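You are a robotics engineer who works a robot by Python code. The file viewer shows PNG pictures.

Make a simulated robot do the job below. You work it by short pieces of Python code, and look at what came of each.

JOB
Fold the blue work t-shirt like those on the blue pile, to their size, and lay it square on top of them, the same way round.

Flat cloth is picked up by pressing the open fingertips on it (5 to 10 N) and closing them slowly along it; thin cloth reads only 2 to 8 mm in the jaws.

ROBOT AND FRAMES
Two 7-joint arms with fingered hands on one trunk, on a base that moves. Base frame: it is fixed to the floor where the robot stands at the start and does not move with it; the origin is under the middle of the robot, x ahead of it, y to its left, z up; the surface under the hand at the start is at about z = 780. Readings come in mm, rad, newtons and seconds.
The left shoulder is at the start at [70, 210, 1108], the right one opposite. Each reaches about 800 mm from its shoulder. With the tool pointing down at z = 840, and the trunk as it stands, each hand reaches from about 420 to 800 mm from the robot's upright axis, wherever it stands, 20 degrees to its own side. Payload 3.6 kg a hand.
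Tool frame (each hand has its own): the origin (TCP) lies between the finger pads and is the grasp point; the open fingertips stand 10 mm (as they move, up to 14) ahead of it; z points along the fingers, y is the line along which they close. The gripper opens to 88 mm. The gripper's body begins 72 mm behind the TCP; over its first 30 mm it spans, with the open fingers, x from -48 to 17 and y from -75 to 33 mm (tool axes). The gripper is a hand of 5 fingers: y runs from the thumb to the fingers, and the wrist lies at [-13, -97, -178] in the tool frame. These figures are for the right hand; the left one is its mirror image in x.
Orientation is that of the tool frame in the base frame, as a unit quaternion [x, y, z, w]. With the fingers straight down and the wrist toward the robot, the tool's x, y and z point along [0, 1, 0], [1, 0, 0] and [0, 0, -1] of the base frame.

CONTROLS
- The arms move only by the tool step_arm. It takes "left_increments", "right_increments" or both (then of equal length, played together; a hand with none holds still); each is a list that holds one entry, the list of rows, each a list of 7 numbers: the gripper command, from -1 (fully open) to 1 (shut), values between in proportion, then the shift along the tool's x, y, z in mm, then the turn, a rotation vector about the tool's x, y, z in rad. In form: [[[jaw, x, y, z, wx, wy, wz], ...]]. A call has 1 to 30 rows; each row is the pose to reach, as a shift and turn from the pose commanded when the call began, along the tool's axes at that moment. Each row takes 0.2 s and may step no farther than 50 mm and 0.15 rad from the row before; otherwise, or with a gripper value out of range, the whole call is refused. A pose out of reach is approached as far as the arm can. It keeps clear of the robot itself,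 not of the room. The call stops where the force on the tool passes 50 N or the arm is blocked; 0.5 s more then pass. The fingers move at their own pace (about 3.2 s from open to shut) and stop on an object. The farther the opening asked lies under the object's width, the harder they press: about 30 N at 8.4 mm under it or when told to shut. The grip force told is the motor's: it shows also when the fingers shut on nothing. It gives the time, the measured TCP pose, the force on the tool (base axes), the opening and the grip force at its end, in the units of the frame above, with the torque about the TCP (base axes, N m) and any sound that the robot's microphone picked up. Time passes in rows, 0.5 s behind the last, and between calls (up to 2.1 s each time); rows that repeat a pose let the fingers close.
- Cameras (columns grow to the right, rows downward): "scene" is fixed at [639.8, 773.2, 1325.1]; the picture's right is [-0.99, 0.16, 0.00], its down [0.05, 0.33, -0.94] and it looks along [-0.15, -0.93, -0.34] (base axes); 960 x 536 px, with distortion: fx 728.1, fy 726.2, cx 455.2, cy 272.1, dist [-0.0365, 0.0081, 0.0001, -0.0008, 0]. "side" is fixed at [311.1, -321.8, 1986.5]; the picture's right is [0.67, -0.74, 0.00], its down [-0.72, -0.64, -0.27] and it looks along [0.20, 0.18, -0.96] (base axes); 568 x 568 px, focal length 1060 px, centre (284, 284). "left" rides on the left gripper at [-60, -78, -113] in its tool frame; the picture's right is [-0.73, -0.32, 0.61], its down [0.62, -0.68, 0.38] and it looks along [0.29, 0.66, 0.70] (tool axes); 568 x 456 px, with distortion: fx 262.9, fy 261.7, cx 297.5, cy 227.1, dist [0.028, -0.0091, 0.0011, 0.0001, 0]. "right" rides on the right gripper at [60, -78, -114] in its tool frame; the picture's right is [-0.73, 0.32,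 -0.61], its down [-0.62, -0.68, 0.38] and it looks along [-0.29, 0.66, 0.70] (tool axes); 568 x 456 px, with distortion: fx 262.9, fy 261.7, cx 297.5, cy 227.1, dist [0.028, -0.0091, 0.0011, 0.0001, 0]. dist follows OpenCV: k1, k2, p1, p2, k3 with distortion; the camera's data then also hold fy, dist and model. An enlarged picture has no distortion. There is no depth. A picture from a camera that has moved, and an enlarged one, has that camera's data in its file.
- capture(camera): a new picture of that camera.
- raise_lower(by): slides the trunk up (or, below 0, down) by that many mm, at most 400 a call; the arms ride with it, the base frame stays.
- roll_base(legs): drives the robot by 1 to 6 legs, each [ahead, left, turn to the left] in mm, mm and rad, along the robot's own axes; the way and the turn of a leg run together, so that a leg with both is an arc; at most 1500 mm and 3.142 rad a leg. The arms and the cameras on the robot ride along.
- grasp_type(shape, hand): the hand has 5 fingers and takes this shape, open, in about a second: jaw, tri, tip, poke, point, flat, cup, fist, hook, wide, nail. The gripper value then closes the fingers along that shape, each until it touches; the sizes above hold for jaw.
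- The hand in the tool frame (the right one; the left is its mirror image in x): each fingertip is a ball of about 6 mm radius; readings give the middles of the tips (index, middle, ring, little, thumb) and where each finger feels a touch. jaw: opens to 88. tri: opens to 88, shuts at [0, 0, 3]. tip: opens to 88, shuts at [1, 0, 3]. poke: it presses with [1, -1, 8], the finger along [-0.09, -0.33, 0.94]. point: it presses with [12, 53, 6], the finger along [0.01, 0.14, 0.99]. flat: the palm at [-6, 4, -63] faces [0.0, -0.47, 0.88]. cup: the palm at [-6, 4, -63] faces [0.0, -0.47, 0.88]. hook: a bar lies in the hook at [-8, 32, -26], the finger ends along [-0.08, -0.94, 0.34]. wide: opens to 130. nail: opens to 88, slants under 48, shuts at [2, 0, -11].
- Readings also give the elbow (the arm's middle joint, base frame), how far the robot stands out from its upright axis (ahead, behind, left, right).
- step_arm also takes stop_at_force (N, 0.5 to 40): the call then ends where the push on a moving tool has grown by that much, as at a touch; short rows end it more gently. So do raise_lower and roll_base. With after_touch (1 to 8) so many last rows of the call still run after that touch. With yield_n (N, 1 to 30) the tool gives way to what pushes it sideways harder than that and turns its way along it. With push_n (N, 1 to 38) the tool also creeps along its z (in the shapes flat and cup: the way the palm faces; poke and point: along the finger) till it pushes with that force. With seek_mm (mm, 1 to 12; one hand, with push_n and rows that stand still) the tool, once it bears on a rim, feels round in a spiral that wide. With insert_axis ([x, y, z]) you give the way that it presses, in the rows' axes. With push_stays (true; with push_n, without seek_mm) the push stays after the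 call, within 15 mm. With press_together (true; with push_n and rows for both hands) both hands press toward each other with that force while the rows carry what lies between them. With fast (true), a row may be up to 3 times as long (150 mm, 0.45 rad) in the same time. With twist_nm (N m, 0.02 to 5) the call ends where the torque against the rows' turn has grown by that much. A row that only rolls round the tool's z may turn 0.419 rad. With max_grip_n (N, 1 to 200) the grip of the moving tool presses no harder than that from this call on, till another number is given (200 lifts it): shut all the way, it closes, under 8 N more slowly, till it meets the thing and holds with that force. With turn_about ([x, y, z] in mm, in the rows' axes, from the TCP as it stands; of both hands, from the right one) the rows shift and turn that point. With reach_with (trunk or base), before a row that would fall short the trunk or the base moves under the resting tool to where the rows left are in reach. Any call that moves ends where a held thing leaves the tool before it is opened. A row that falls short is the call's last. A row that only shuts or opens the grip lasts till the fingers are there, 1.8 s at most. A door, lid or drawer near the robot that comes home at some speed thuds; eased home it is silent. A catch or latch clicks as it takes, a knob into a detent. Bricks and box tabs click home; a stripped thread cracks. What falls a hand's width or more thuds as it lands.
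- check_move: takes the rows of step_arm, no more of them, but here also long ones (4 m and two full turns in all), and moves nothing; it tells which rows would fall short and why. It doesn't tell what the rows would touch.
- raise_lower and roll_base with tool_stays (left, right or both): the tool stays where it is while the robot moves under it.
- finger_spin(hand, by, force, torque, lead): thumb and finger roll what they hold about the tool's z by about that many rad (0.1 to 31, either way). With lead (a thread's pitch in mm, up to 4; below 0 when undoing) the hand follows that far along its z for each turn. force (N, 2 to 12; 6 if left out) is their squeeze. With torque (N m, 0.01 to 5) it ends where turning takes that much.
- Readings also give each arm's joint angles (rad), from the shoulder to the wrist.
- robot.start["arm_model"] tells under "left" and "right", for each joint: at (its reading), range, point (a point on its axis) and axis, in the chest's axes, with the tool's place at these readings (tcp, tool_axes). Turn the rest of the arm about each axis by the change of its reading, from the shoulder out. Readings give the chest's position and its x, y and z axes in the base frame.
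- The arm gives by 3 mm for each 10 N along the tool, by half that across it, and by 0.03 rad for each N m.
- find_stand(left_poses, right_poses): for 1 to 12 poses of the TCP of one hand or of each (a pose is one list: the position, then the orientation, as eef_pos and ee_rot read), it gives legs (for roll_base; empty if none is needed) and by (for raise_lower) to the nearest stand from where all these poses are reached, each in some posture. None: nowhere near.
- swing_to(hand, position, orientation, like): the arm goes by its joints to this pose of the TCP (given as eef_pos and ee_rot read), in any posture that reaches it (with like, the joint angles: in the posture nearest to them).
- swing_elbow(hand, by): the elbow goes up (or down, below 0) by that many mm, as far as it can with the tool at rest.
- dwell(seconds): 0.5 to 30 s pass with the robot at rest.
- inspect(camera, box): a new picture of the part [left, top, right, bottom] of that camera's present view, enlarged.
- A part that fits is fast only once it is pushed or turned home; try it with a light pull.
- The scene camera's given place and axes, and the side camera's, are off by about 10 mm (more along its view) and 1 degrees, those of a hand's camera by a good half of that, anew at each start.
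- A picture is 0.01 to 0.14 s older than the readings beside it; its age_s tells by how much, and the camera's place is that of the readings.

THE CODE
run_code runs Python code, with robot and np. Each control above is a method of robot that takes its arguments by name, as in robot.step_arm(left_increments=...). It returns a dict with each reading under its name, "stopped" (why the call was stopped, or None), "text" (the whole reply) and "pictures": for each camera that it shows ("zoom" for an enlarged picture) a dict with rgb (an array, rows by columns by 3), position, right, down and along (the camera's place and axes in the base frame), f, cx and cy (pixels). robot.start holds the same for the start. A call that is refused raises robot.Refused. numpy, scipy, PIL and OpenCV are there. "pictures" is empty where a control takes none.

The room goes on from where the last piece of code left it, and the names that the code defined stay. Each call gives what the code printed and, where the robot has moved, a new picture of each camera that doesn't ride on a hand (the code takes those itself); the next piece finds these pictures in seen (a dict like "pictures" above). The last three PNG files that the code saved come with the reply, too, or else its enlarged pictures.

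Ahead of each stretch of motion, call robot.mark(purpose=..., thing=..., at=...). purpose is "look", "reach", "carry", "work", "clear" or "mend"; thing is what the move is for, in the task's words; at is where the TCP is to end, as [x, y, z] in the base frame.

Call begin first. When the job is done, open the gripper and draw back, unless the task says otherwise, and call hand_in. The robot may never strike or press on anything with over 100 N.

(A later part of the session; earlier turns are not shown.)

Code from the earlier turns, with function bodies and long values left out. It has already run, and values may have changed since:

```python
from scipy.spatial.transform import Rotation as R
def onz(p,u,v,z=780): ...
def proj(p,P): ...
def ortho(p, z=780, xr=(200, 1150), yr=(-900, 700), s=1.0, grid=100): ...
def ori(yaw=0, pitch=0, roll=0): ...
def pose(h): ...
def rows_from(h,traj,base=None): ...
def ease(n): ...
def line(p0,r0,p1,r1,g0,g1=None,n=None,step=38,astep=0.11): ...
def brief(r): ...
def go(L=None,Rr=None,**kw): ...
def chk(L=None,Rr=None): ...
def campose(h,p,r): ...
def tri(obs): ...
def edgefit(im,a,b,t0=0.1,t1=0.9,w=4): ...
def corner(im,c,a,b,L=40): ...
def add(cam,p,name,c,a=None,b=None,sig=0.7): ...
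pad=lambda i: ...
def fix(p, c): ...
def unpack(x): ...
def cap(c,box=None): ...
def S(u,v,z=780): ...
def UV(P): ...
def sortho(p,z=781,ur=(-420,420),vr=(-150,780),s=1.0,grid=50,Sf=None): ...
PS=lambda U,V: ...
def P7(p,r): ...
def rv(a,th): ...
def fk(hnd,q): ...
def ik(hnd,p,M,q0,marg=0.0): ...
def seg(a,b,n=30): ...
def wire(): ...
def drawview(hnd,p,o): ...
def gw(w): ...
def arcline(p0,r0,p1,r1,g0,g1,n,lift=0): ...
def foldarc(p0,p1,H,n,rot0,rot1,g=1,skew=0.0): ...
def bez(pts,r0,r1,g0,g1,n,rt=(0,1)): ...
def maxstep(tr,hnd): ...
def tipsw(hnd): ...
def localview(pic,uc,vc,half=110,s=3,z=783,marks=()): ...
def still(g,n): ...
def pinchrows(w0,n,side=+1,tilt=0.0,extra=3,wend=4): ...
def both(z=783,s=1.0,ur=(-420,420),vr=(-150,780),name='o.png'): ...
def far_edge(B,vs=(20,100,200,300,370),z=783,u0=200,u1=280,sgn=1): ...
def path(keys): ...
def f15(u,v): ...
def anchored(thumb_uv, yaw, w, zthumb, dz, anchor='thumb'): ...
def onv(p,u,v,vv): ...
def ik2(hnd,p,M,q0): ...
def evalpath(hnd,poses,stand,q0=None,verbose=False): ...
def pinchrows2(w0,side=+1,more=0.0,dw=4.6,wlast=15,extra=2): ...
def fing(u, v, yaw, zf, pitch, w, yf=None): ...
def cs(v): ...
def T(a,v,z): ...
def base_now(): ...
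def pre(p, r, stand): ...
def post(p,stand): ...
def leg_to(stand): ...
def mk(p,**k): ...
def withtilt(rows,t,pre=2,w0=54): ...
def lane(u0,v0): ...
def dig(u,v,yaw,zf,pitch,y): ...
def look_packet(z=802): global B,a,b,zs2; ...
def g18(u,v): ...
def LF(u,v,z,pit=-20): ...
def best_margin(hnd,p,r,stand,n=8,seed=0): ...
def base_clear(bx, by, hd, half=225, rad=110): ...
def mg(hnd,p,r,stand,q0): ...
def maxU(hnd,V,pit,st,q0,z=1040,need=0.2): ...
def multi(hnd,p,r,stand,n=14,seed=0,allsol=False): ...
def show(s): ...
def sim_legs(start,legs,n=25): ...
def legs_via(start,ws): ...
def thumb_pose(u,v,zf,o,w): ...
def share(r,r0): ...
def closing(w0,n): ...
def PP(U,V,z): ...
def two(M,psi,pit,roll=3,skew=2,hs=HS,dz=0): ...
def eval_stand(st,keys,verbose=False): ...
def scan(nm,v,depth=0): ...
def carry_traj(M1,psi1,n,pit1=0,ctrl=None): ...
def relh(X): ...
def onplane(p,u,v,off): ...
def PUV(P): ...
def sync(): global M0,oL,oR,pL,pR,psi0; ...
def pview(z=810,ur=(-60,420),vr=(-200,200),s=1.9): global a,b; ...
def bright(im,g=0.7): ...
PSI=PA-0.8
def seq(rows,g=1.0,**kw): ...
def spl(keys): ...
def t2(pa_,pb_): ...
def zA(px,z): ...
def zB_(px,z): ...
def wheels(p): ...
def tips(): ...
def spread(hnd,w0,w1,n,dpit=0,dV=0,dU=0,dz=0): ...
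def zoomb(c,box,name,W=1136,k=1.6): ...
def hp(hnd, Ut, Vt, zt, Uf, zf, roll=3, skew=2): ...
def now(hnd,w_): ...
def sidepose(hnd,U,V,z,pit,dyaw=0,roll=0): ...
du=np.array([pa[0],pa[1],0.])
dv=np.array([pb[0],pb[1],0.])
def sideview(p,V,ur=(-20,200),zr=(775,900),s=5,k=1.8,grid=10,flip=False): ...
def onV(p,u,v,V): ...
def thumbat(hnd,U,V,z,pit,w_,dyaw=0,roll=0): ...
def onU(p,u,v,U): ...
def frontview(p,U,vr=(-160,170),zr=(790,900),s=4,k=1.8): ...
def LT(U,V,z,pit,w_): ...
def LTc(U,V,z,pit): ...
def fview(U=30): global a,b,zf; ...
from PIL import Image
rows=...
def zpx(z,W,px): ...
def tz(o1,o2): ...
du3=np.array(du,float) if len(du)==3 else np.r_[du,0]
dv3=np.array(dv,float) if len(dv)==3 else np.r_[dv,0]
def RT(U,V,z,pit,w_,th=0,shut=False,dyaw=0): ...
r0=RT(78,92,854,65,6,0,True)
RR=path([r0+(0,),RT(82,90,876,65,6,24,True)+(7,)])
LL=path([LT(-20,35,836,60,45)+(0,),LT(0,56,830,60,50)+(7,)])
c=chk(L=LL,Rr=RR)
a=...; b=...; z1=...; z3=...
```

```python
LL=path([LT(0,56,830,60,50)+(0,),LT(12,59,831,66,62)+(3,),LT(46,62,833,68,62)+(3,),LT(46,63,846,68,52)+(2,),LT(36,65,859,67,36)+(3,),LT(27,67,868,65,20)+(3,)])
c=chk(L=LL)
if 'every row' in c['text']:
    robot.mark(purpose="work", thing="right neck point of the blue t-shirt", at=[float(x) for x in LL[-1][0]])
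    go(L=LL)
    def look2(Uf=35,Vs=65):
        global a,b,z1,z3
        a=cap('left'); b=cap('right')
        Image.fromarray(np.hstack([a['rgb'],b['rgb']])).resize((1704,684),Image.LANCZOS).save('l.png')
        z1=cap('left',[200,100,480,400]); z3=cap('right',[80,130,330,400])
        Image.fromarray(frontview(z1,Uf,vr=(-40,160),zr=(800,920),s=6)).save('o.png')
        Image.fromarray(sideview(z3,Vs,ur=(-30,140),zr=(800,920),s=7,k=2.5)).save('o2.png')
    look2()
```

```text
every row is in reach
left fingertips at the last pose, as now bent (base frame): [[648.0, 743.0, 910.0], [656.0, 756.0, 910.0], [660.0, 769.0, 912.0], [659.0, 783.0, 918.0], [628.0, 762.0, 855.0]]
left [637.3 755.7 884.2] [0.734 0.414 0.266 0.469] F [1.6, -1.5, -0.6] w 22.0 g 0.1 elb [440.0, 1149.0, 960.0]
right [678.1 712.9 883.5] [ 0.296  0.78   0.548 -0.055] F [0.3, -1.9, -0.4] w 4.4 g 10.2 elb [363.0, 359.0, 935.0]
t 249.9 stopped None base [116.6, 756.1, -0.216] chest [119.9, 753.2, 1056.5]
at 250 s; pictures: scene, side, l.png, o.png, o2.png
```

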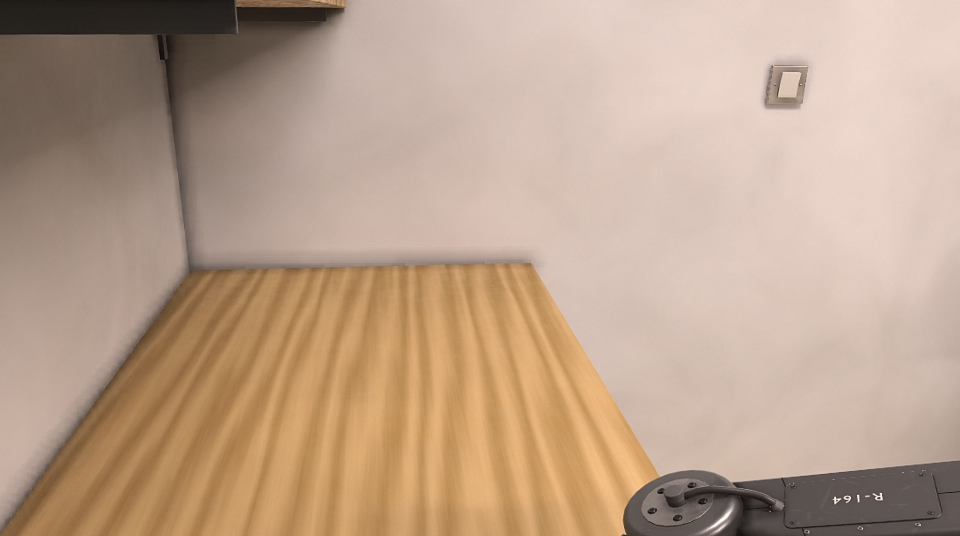

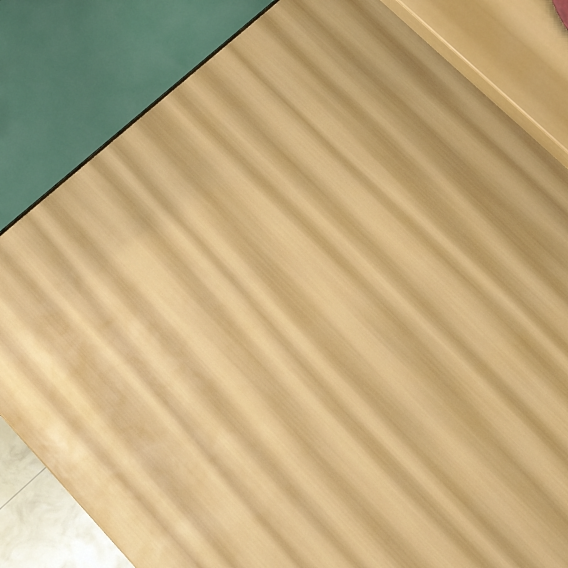

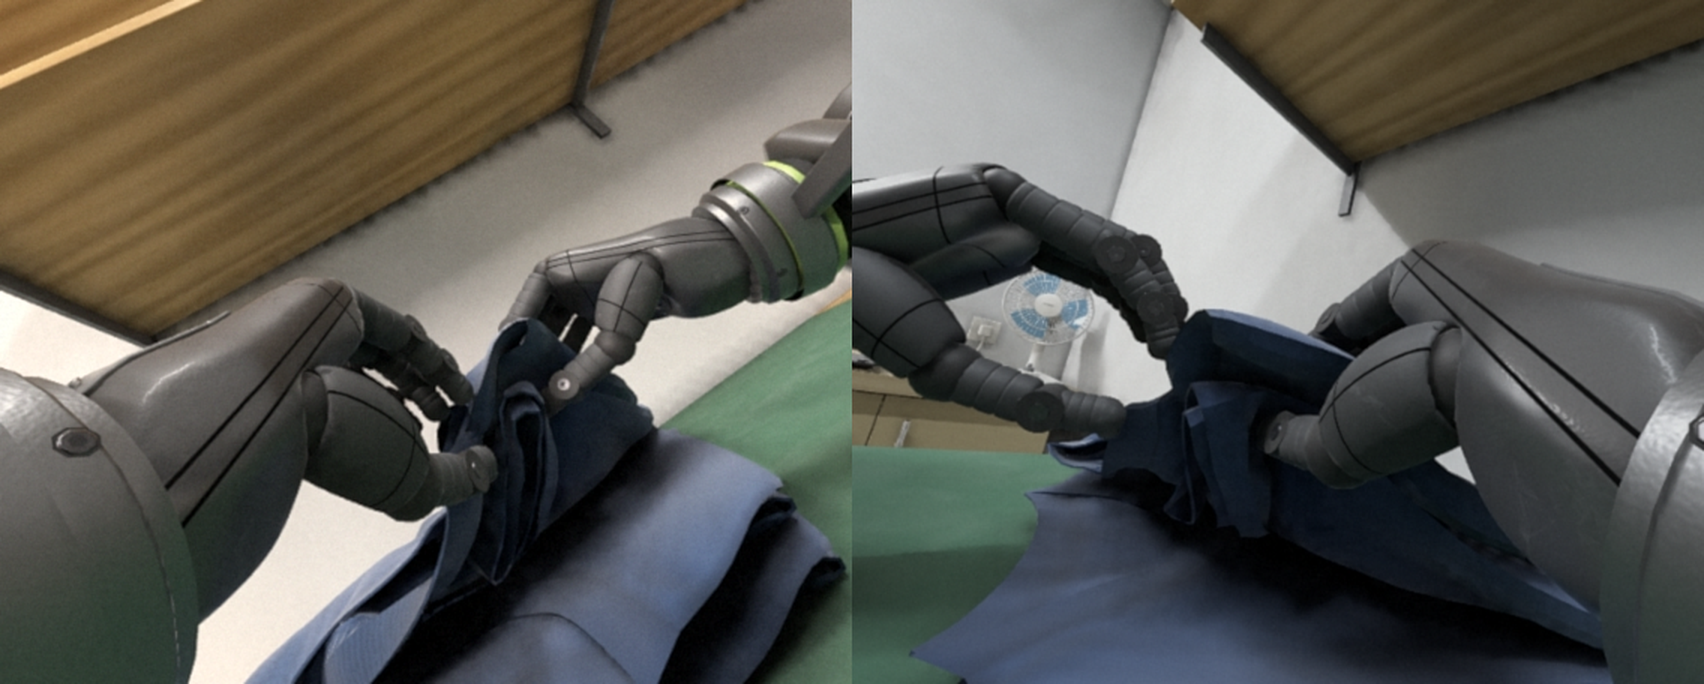

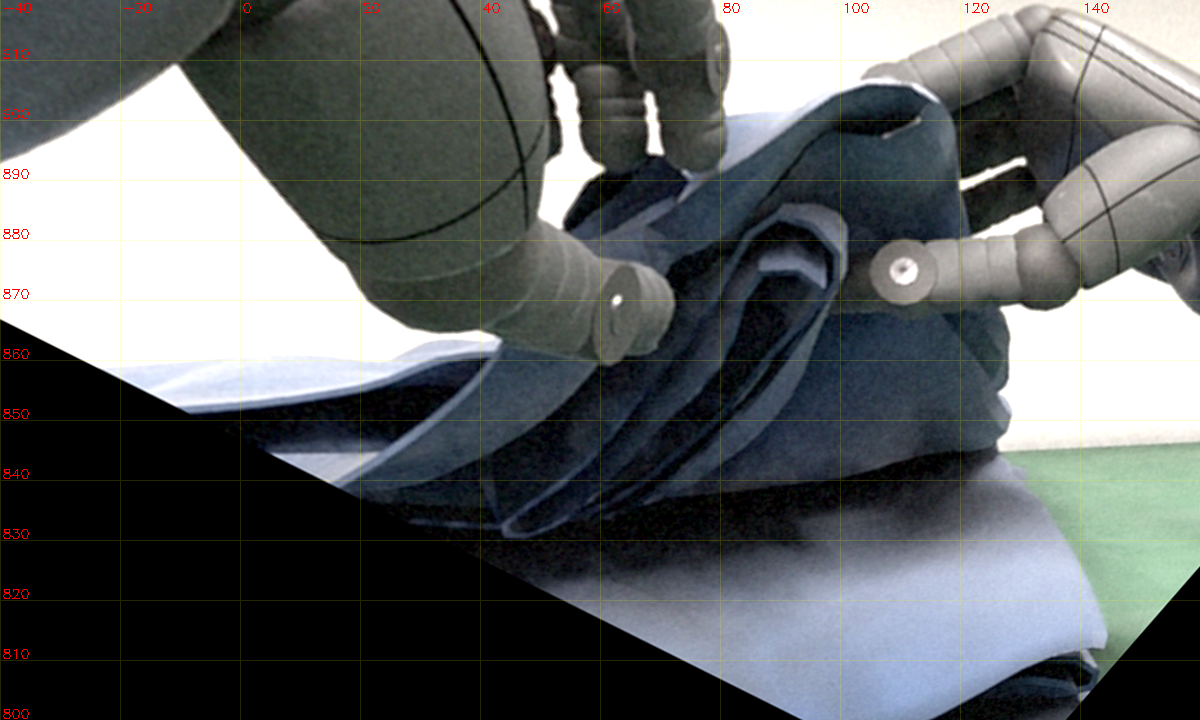

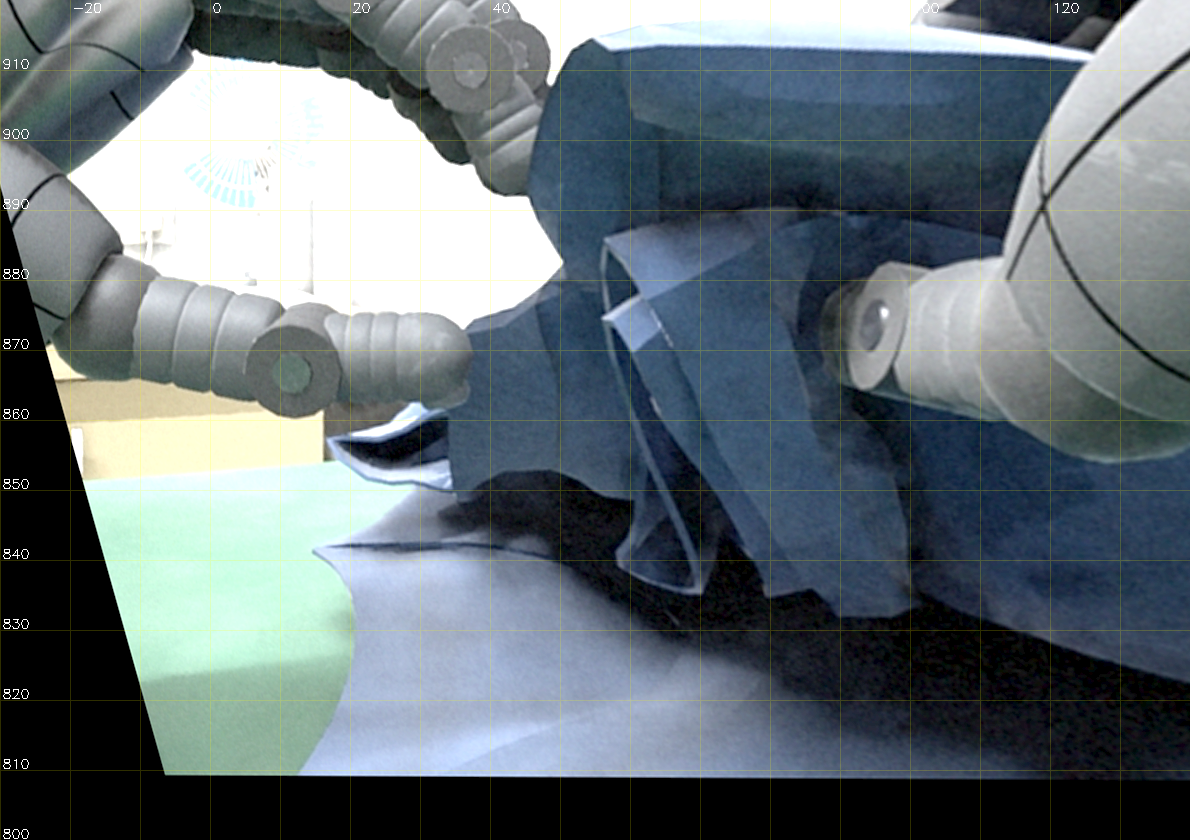

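```python
z1=zoomb('left',[220,220,400,440],'z1.png',W=900,k=3.0)
z3=zoomb('right',[120,200,290,360],'z3.png',W=1000,k=4.0)
print(np.r_[PUV(np.array(z1['position'])),z1['position'][2]],np.r_[PUV(np.array(z3['position'])),z3['position'][2]])
for h in('left','right'):
    print(h,[np.r_[PUV(t),t[2]].round(0) for t in np.array(tipsw(h))])
```

```text
[-122.1582002   116.45119041  866.33137172] [ 29.32060687 218.91453587 887.39368675]
left [array([ 40.,  73., 897.]), array([ 42.,  60., 898.]), array([ 39.,  45., 897.]), array([ 33.,  31., 904.]), array([ 27.,  66., 869.])]
right [array([ 85.,  81., 891.]), array([ 96.,  81., 885.]), array([109.,  86., 877.]), array([121.,  97., 876.]), array([ 83.,  91., 874.])]
at 250 s; pictures: z1.png, z3.png
```

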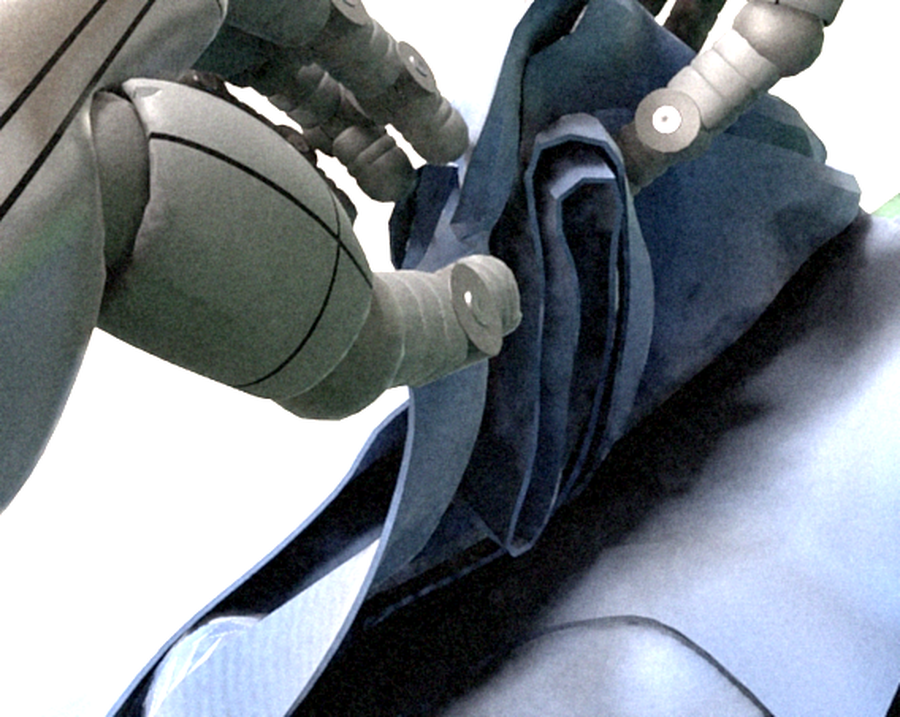

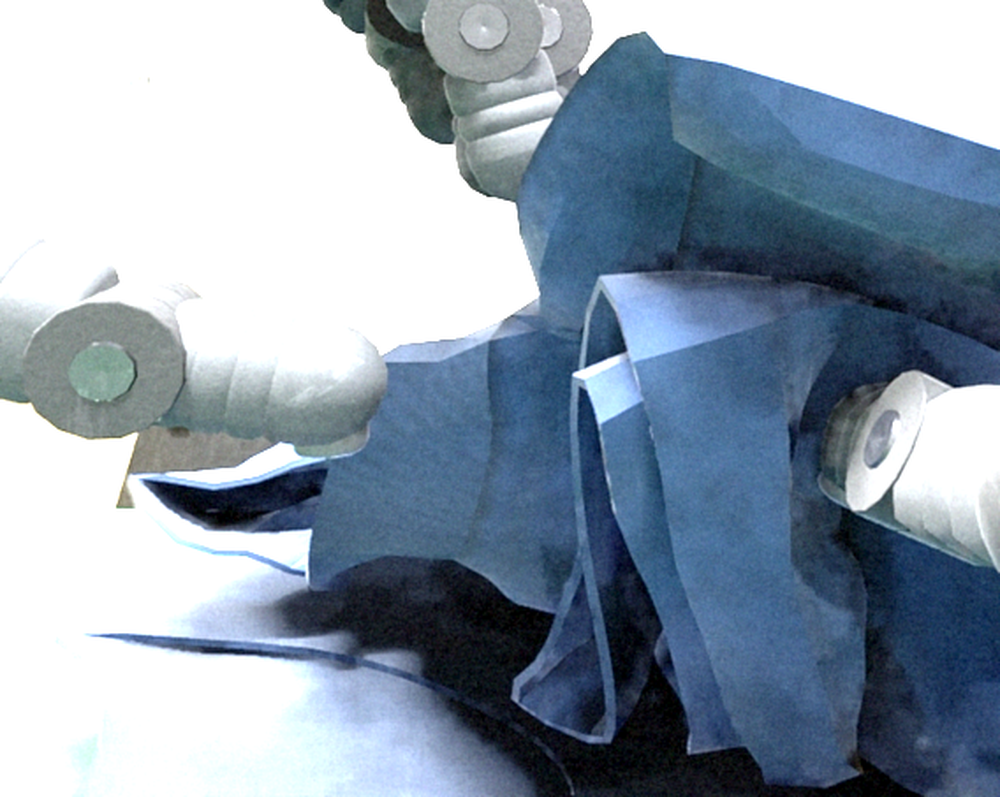

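```python
for p1,p3 in [((400,285),(342,372)),((405,300),(345,372)),((410,390),(325,460)),((452,222),(540,295)),((470,250),(490,338)),((400,450),(310,530))]:
    print(p1,p3,tz(zpx(z1,900,p1),zpx(z3,1000,p3)))
def LR(U,V,z,pit,w_,th=0,shut=False,dyaw=85):
    o=R.from_rotvec(np.cross(dv3,[0,0,1])*np.radians(th))*ori(PSI-90+dyaw,pit,0)
    return PP(U,V,z)-o.apply([0,-(6+w_/2),2.5]),o,(1.0 if shut else gw(w_))
def tipsat(h,k,w_):
    s=-1 if h=='left' else 1
    T=np.array([[5*s,6+w_/2,3],[-9*s,6+w_/2,3],[-23*s,6+w_/2,0],[-36*s,8+w_/2,-12],[0,-6-w_/2,2.5]])
    W=k[0]+k[1].apply(T); return [np.r_[PUV(t),t[2]].round(0).tolist() for t in W]
for k,w_ in ((LR(34,62,860,65,26,35),26),(LR(34,58,864,65,4,35),4)):
    print(tipsat('left',k,w_))
LL=path([LR(27,67,868,65,20,0)+(0,),LR(35,63,860,65,26,35)+(6,),LR(34,58,864,65,3,35,True)+(6,)])
c=chk(L=LL)
```

```text
(400, 285) (342, 372) (array([ 32.5,  54.6, 874. ]), [array([10.6, 12.3]), array([  3.4, -23.5])])
(405, 300) (345, 372) (array([ 33.1,  53.4, 872.6]), [array([7.5, 8.9]), array([  2.7, -16.7])])
(410, 390) (325, 460) (array([ 34. ,  44.5, 860.2]), [array([5.5, 6.3]), array([  2.5, -11.2])])
(452, 222) (540, 295) (array([ 50.6,  63.4, 883.2]), [array([1.6, 2. ]), array([ 0.6, -4. ])])
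(470, 250) (490, 338) (array([ 46.5,  64.5, 876.9]), [array([0.4, 0.5]), array([ 0.2, -1. ])])
(400, 450) (310, 530) (array([ 34.7,  36.7, 851.6]), [array([8.5, 9.4]), array([  3.9, -16.5])])
[[50.0, 48.0, 892.0], [51.0, 36.0, 884.0], [50.0, 24.0, 877.0], [41.0, 9.0, 874.0], [34.0, 62.0, 860.0]]
[[41.0, 54.0, 879.0], [42.0, 43.0, 871.0], [41.0, 31.0, 864.0], [32.0, 15.0, 862.0], [34.0, 58.0, 864.0]]
every row is in reach
left fingertips at the last pose, as now bent (base frame): [[656.0, 765.0, 884.0], [662.0, 775.0, 877.0], [665.0, 786.0, 867.0], [665.0, 802.0, 864.0], [639.0, 761.0, 858.0]]
at 250 s; pictures: scene, side
```

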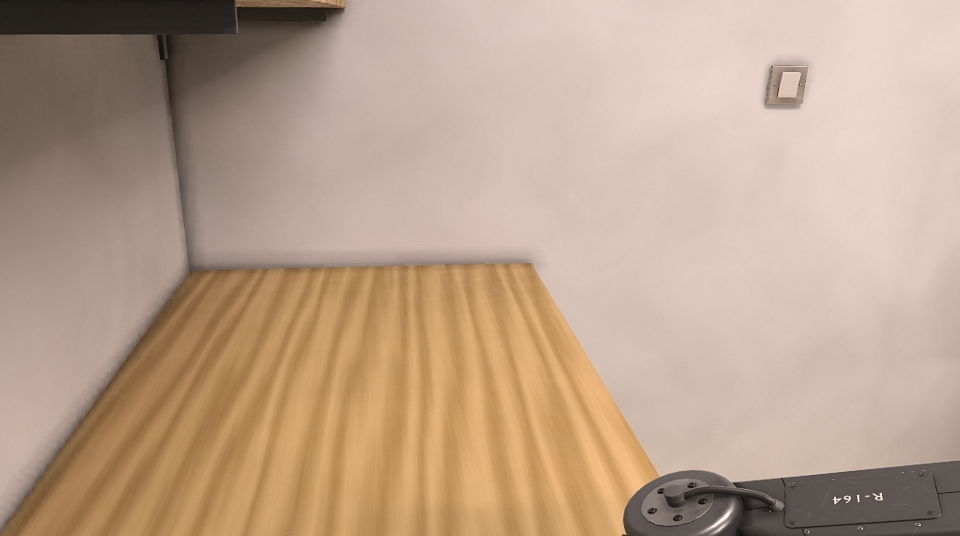

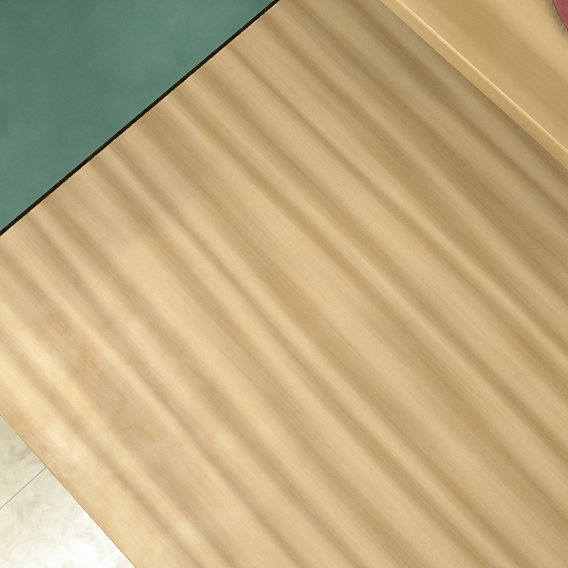

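```python
LL=path([LR(27,67,868,65,20,0)+(0,),LR(31,67,861,65,28,22)+(3,),LR(40,62,861,65,26,40)+(3,),LR(39,57,866,65,3,40,True)+(5,),LR(39,57,866,65,3,40,True)+(2,)])
c=chk(L=LL)
if 'every row' in c['text']:
    robot.mark(purpose="reach", thing="right neck point of the blue t-shirt", at=[float(x) for x in LL[-1][0]])
    go(L=LL,max_grip_n=9)
    a=cap('left'); b=cap('right')
    Image.fromarray(np.hstack([a['rgb'],b['rgb']])).resize((1704,684),Image.LANCZOS).save('l.png')
    z1=zoomb('left',[220,180,420,400],'z1.png',W=900,k=3.0)
    z3=zoomb('right',[120,180,290,360],'z3.png',W=900,k=4.0)
```

```text
every row is in reach
left fingertips at the last pose, as now bent (base frame): [[661.0, 766.0, 885.0], [668.0, 775.0, 877.0], [670.0, 785.0, 867.0], [670.0, 801.0, 863.0], [644.0, 760.0, 860.0]]
left [652.2 765.4 871.6] [0.585 0.541 0.009 0.604] F [1.2, -1.0, -0.4] w 8.4 g 9.3 elb [428.0, 1143.0, 928.0]
right [678.  712.9 883.5] [ 0.296  0.78   0.548 -0.055] F [0.3, -2.1, -0.5] w 4.4 g 9.7 elb [363.0, 359.0, 934.0]
t 253.2 stopped None base [116.6, 756.1, -0.216] chest [119.9, 753.2, 1055.8]
at 253 s; pictures: scene, side, l.png, z1.png, z3.png
```

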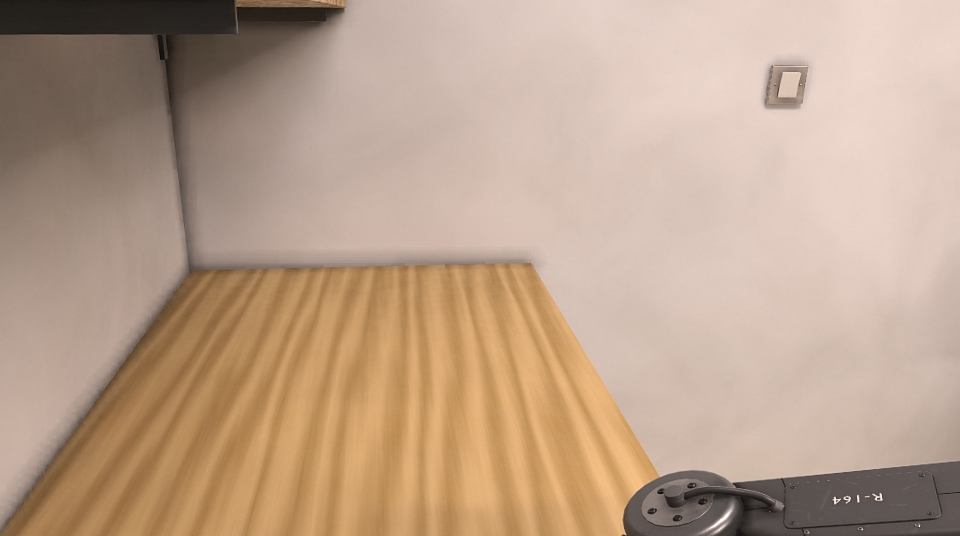

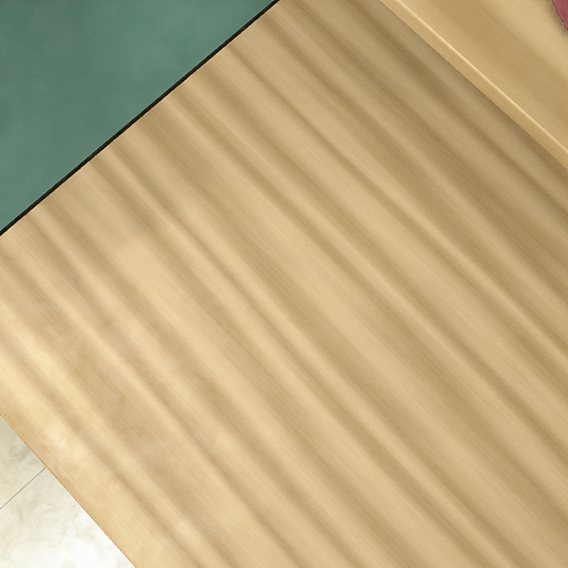

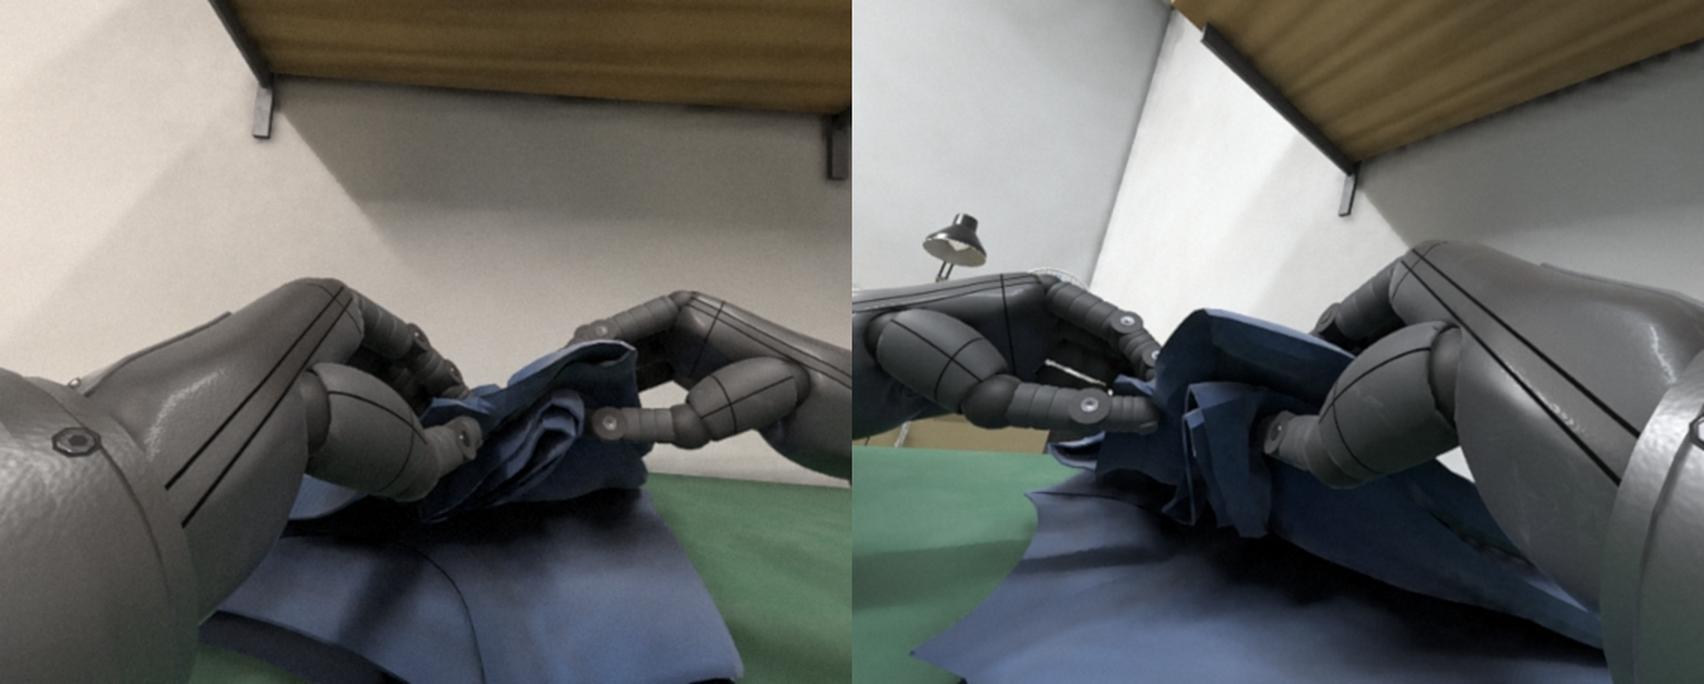

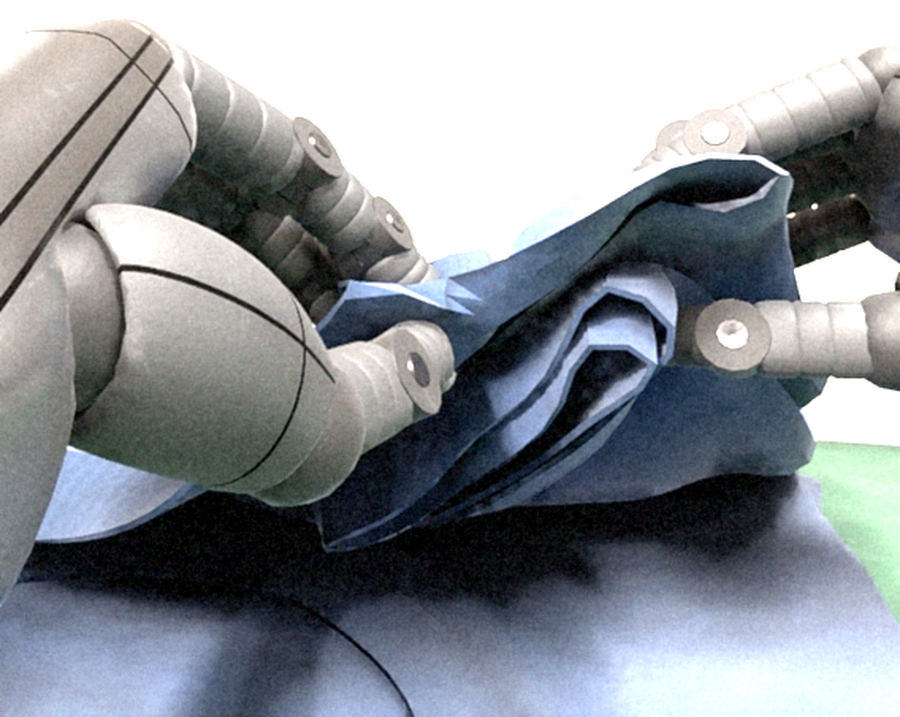

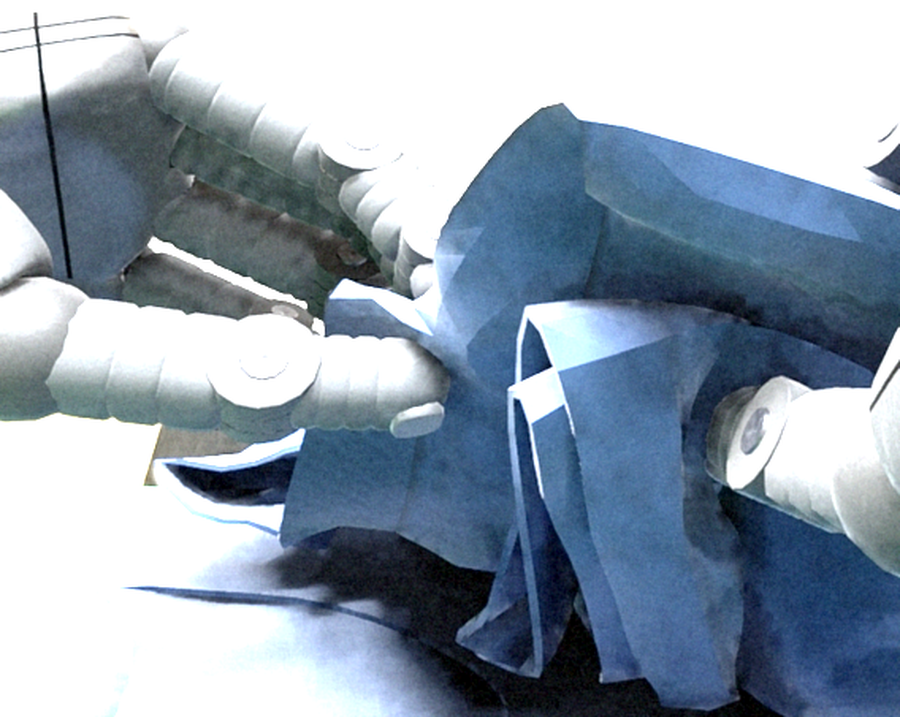

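```python
LL=path([LR(39,57,866,65,3,40,True)+(0,),LR(23,66,866,63,3,20,True)+(5,),LR(19,73,846,61,3,5,True)+(4,),LR(19,75,830,60,3,0,True)+(4,)])
RR=path([RT(82,90,876,65,6,24,True)+(0,),RT(80,92,869,65,6,14,True)+(5,),RT(79,97,847,64,6,4,True)+(4,),RT(80,99,830,63,6,0,True)+(4,)])
c=chk(L=LL,Rr=RR)
if 'every row' in c['text'] and 'short' not in c['text']:
    robot.mark(purpose="work", thing="right shoulder and neck point of the blue t-shirt", at=[float(x) for x in RR[-1][0]])
    go(L=LL,Rr=RR)
    look2(25,75)
```

```text
every row is in reach
left fingertips at the last pose, as now bent (base frame): [[627.0, 746.0, 844.0], [633.0, 758.0, 843.0], [638.0, 772.0, 842.0], [638.0, 787.0, 849.0], [622.0, 753.0, 835.0]]
right fingertips at the last pose, as now bent (base frame): [[667.0, 717.0, 846.0], [680.0, 710.0, 845.0], [691.0, 699.0, 842.0], [697.0, 685.0, 847.0], [668.0, 706.0, 831.0]]
left [624.3 752.9 837.7] [0.752 0.426 0.25  0.437] F [2.1, -0.3, -0.5] w 7.3 g 8.7 elb [433.0, 1144.0, 938.0]
right [668.8 708.3 839.9] [0.192 0.83  0.51  0.118] F [-0.8, -0.6, 0.9] w 4.4 g 10.5 elb [355.0, 364.0, 915.0]
t 256.3 stopped None base [116.6, 756.1, -0.216] chest [119.7, 753.2, 1056.2]
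at 257 s; pictures: scene, side, l.png, o.png, o2.png
```

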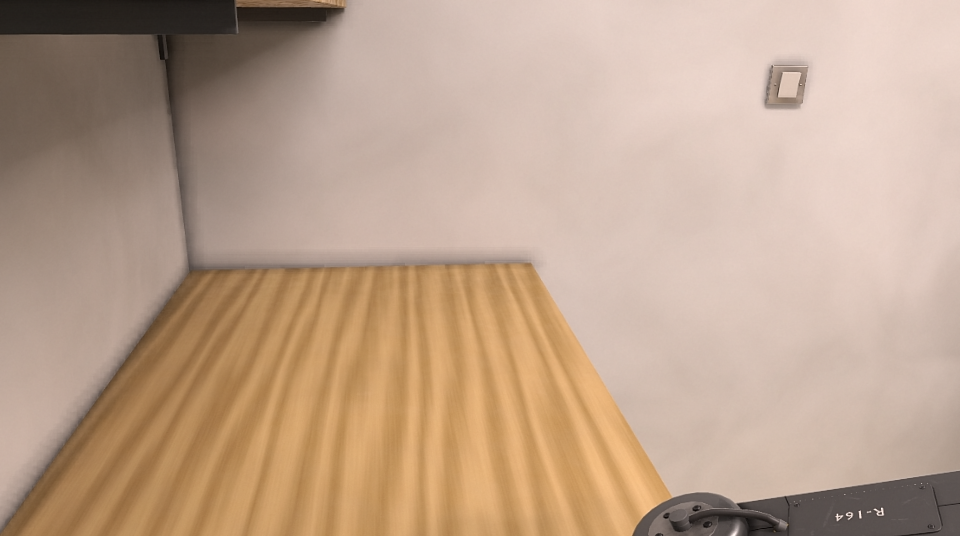

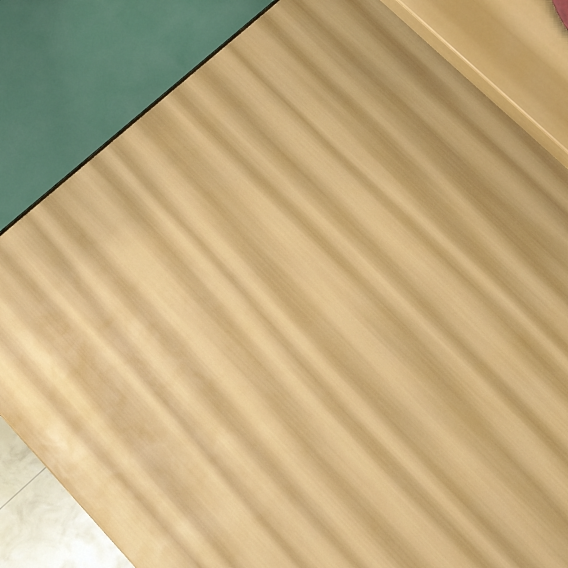

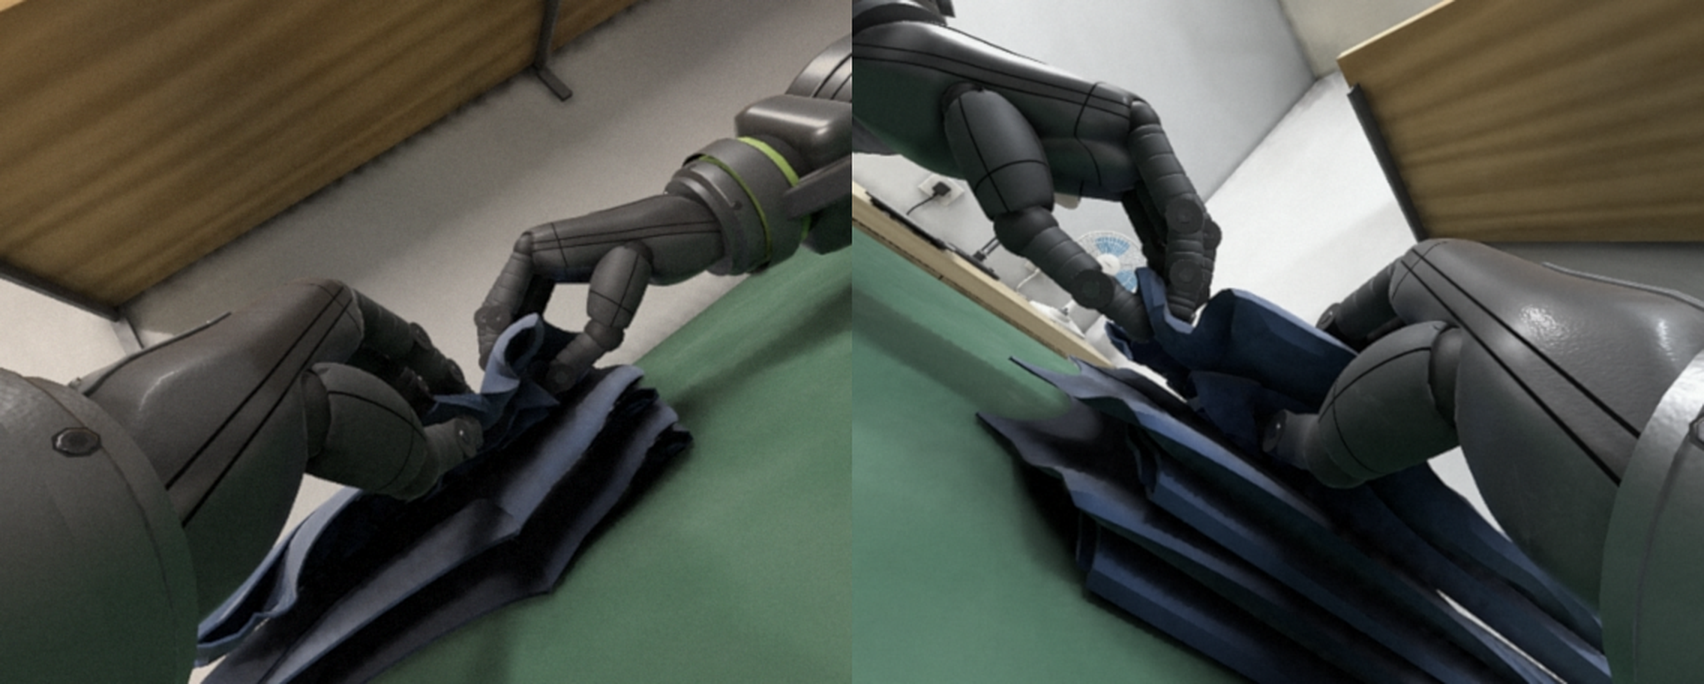

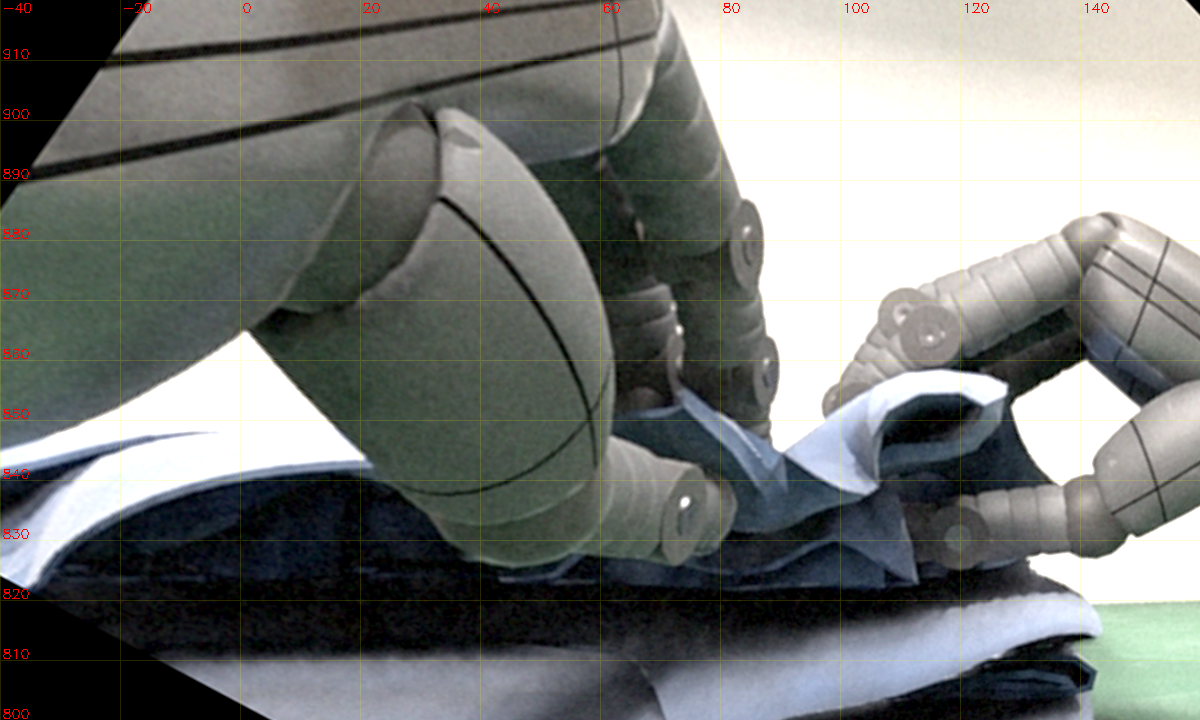

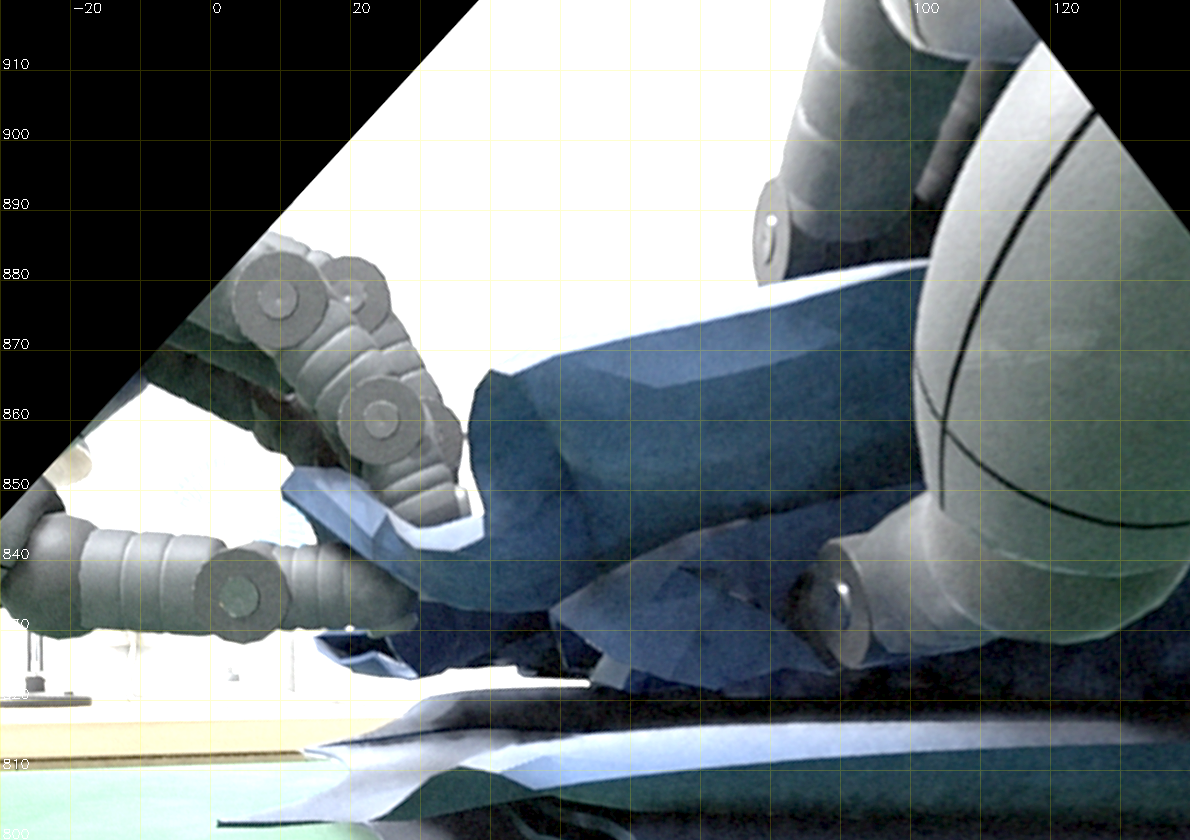

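```python
RR=path([RT(80,99,830,63,6,0,True)+(0,),RT(80,99,830,63,10)+(1,),RT(80,101,829,62,28)+(4,),RT(78,135,829,60,42)+(4,),RT(76,175,831,58,50)+(3,),RT(66,200,870,45,55,dyaw=-8)+(3,),RT(50,200,935,22,55,dyaw=-25)+(5,)])
c=chk(Rr=RR)
if 'every row' in c['text'] and 'short' not in c['text']:
    robot.mark(purpose="clear", thing="right shoulder of the blue t-shirt", at=[float(x) for x in RR[-1][0]])
    go(Rr=RR)
    pview(z=832)
    z1=cap('left',[200,100,480,400]); Image.fromarray(frontview(z1,35,vr=(-40,180),zr=(790,900),s=5.5)).save('o2.png')
```

```text
every row is in reach
right fingertips at the last pose, as now bent (base frame): [[625.0, 656.0, 949.0], [633.0, 645.0, 949.0], [638.0, 629.0, 950.0], [642.0, 618.0, 960.0], [614.0, 642.0, 944.0]]
left [624.3 752.6 837.7] [0.752 0.427 0.25  0.436] F [1.5, -0.6, -0.3] w 7.0 g 8.6 elb [433.0, 1143.0, 938.0]
right [620.8 645.5 949.7] [0.426 0.885 0.171 0.082] F [0.1, 0.6, -1.1] w 54.8 g 0.1 elb [329.0, 337.0, 1201.0]
t 264.3 stopped None base [116.6, 756.1, -0.216] chest [119.5, 753.0, 1056.2]
at 264 s; pictures: scene, side, l.png, o.png, o2.png
```

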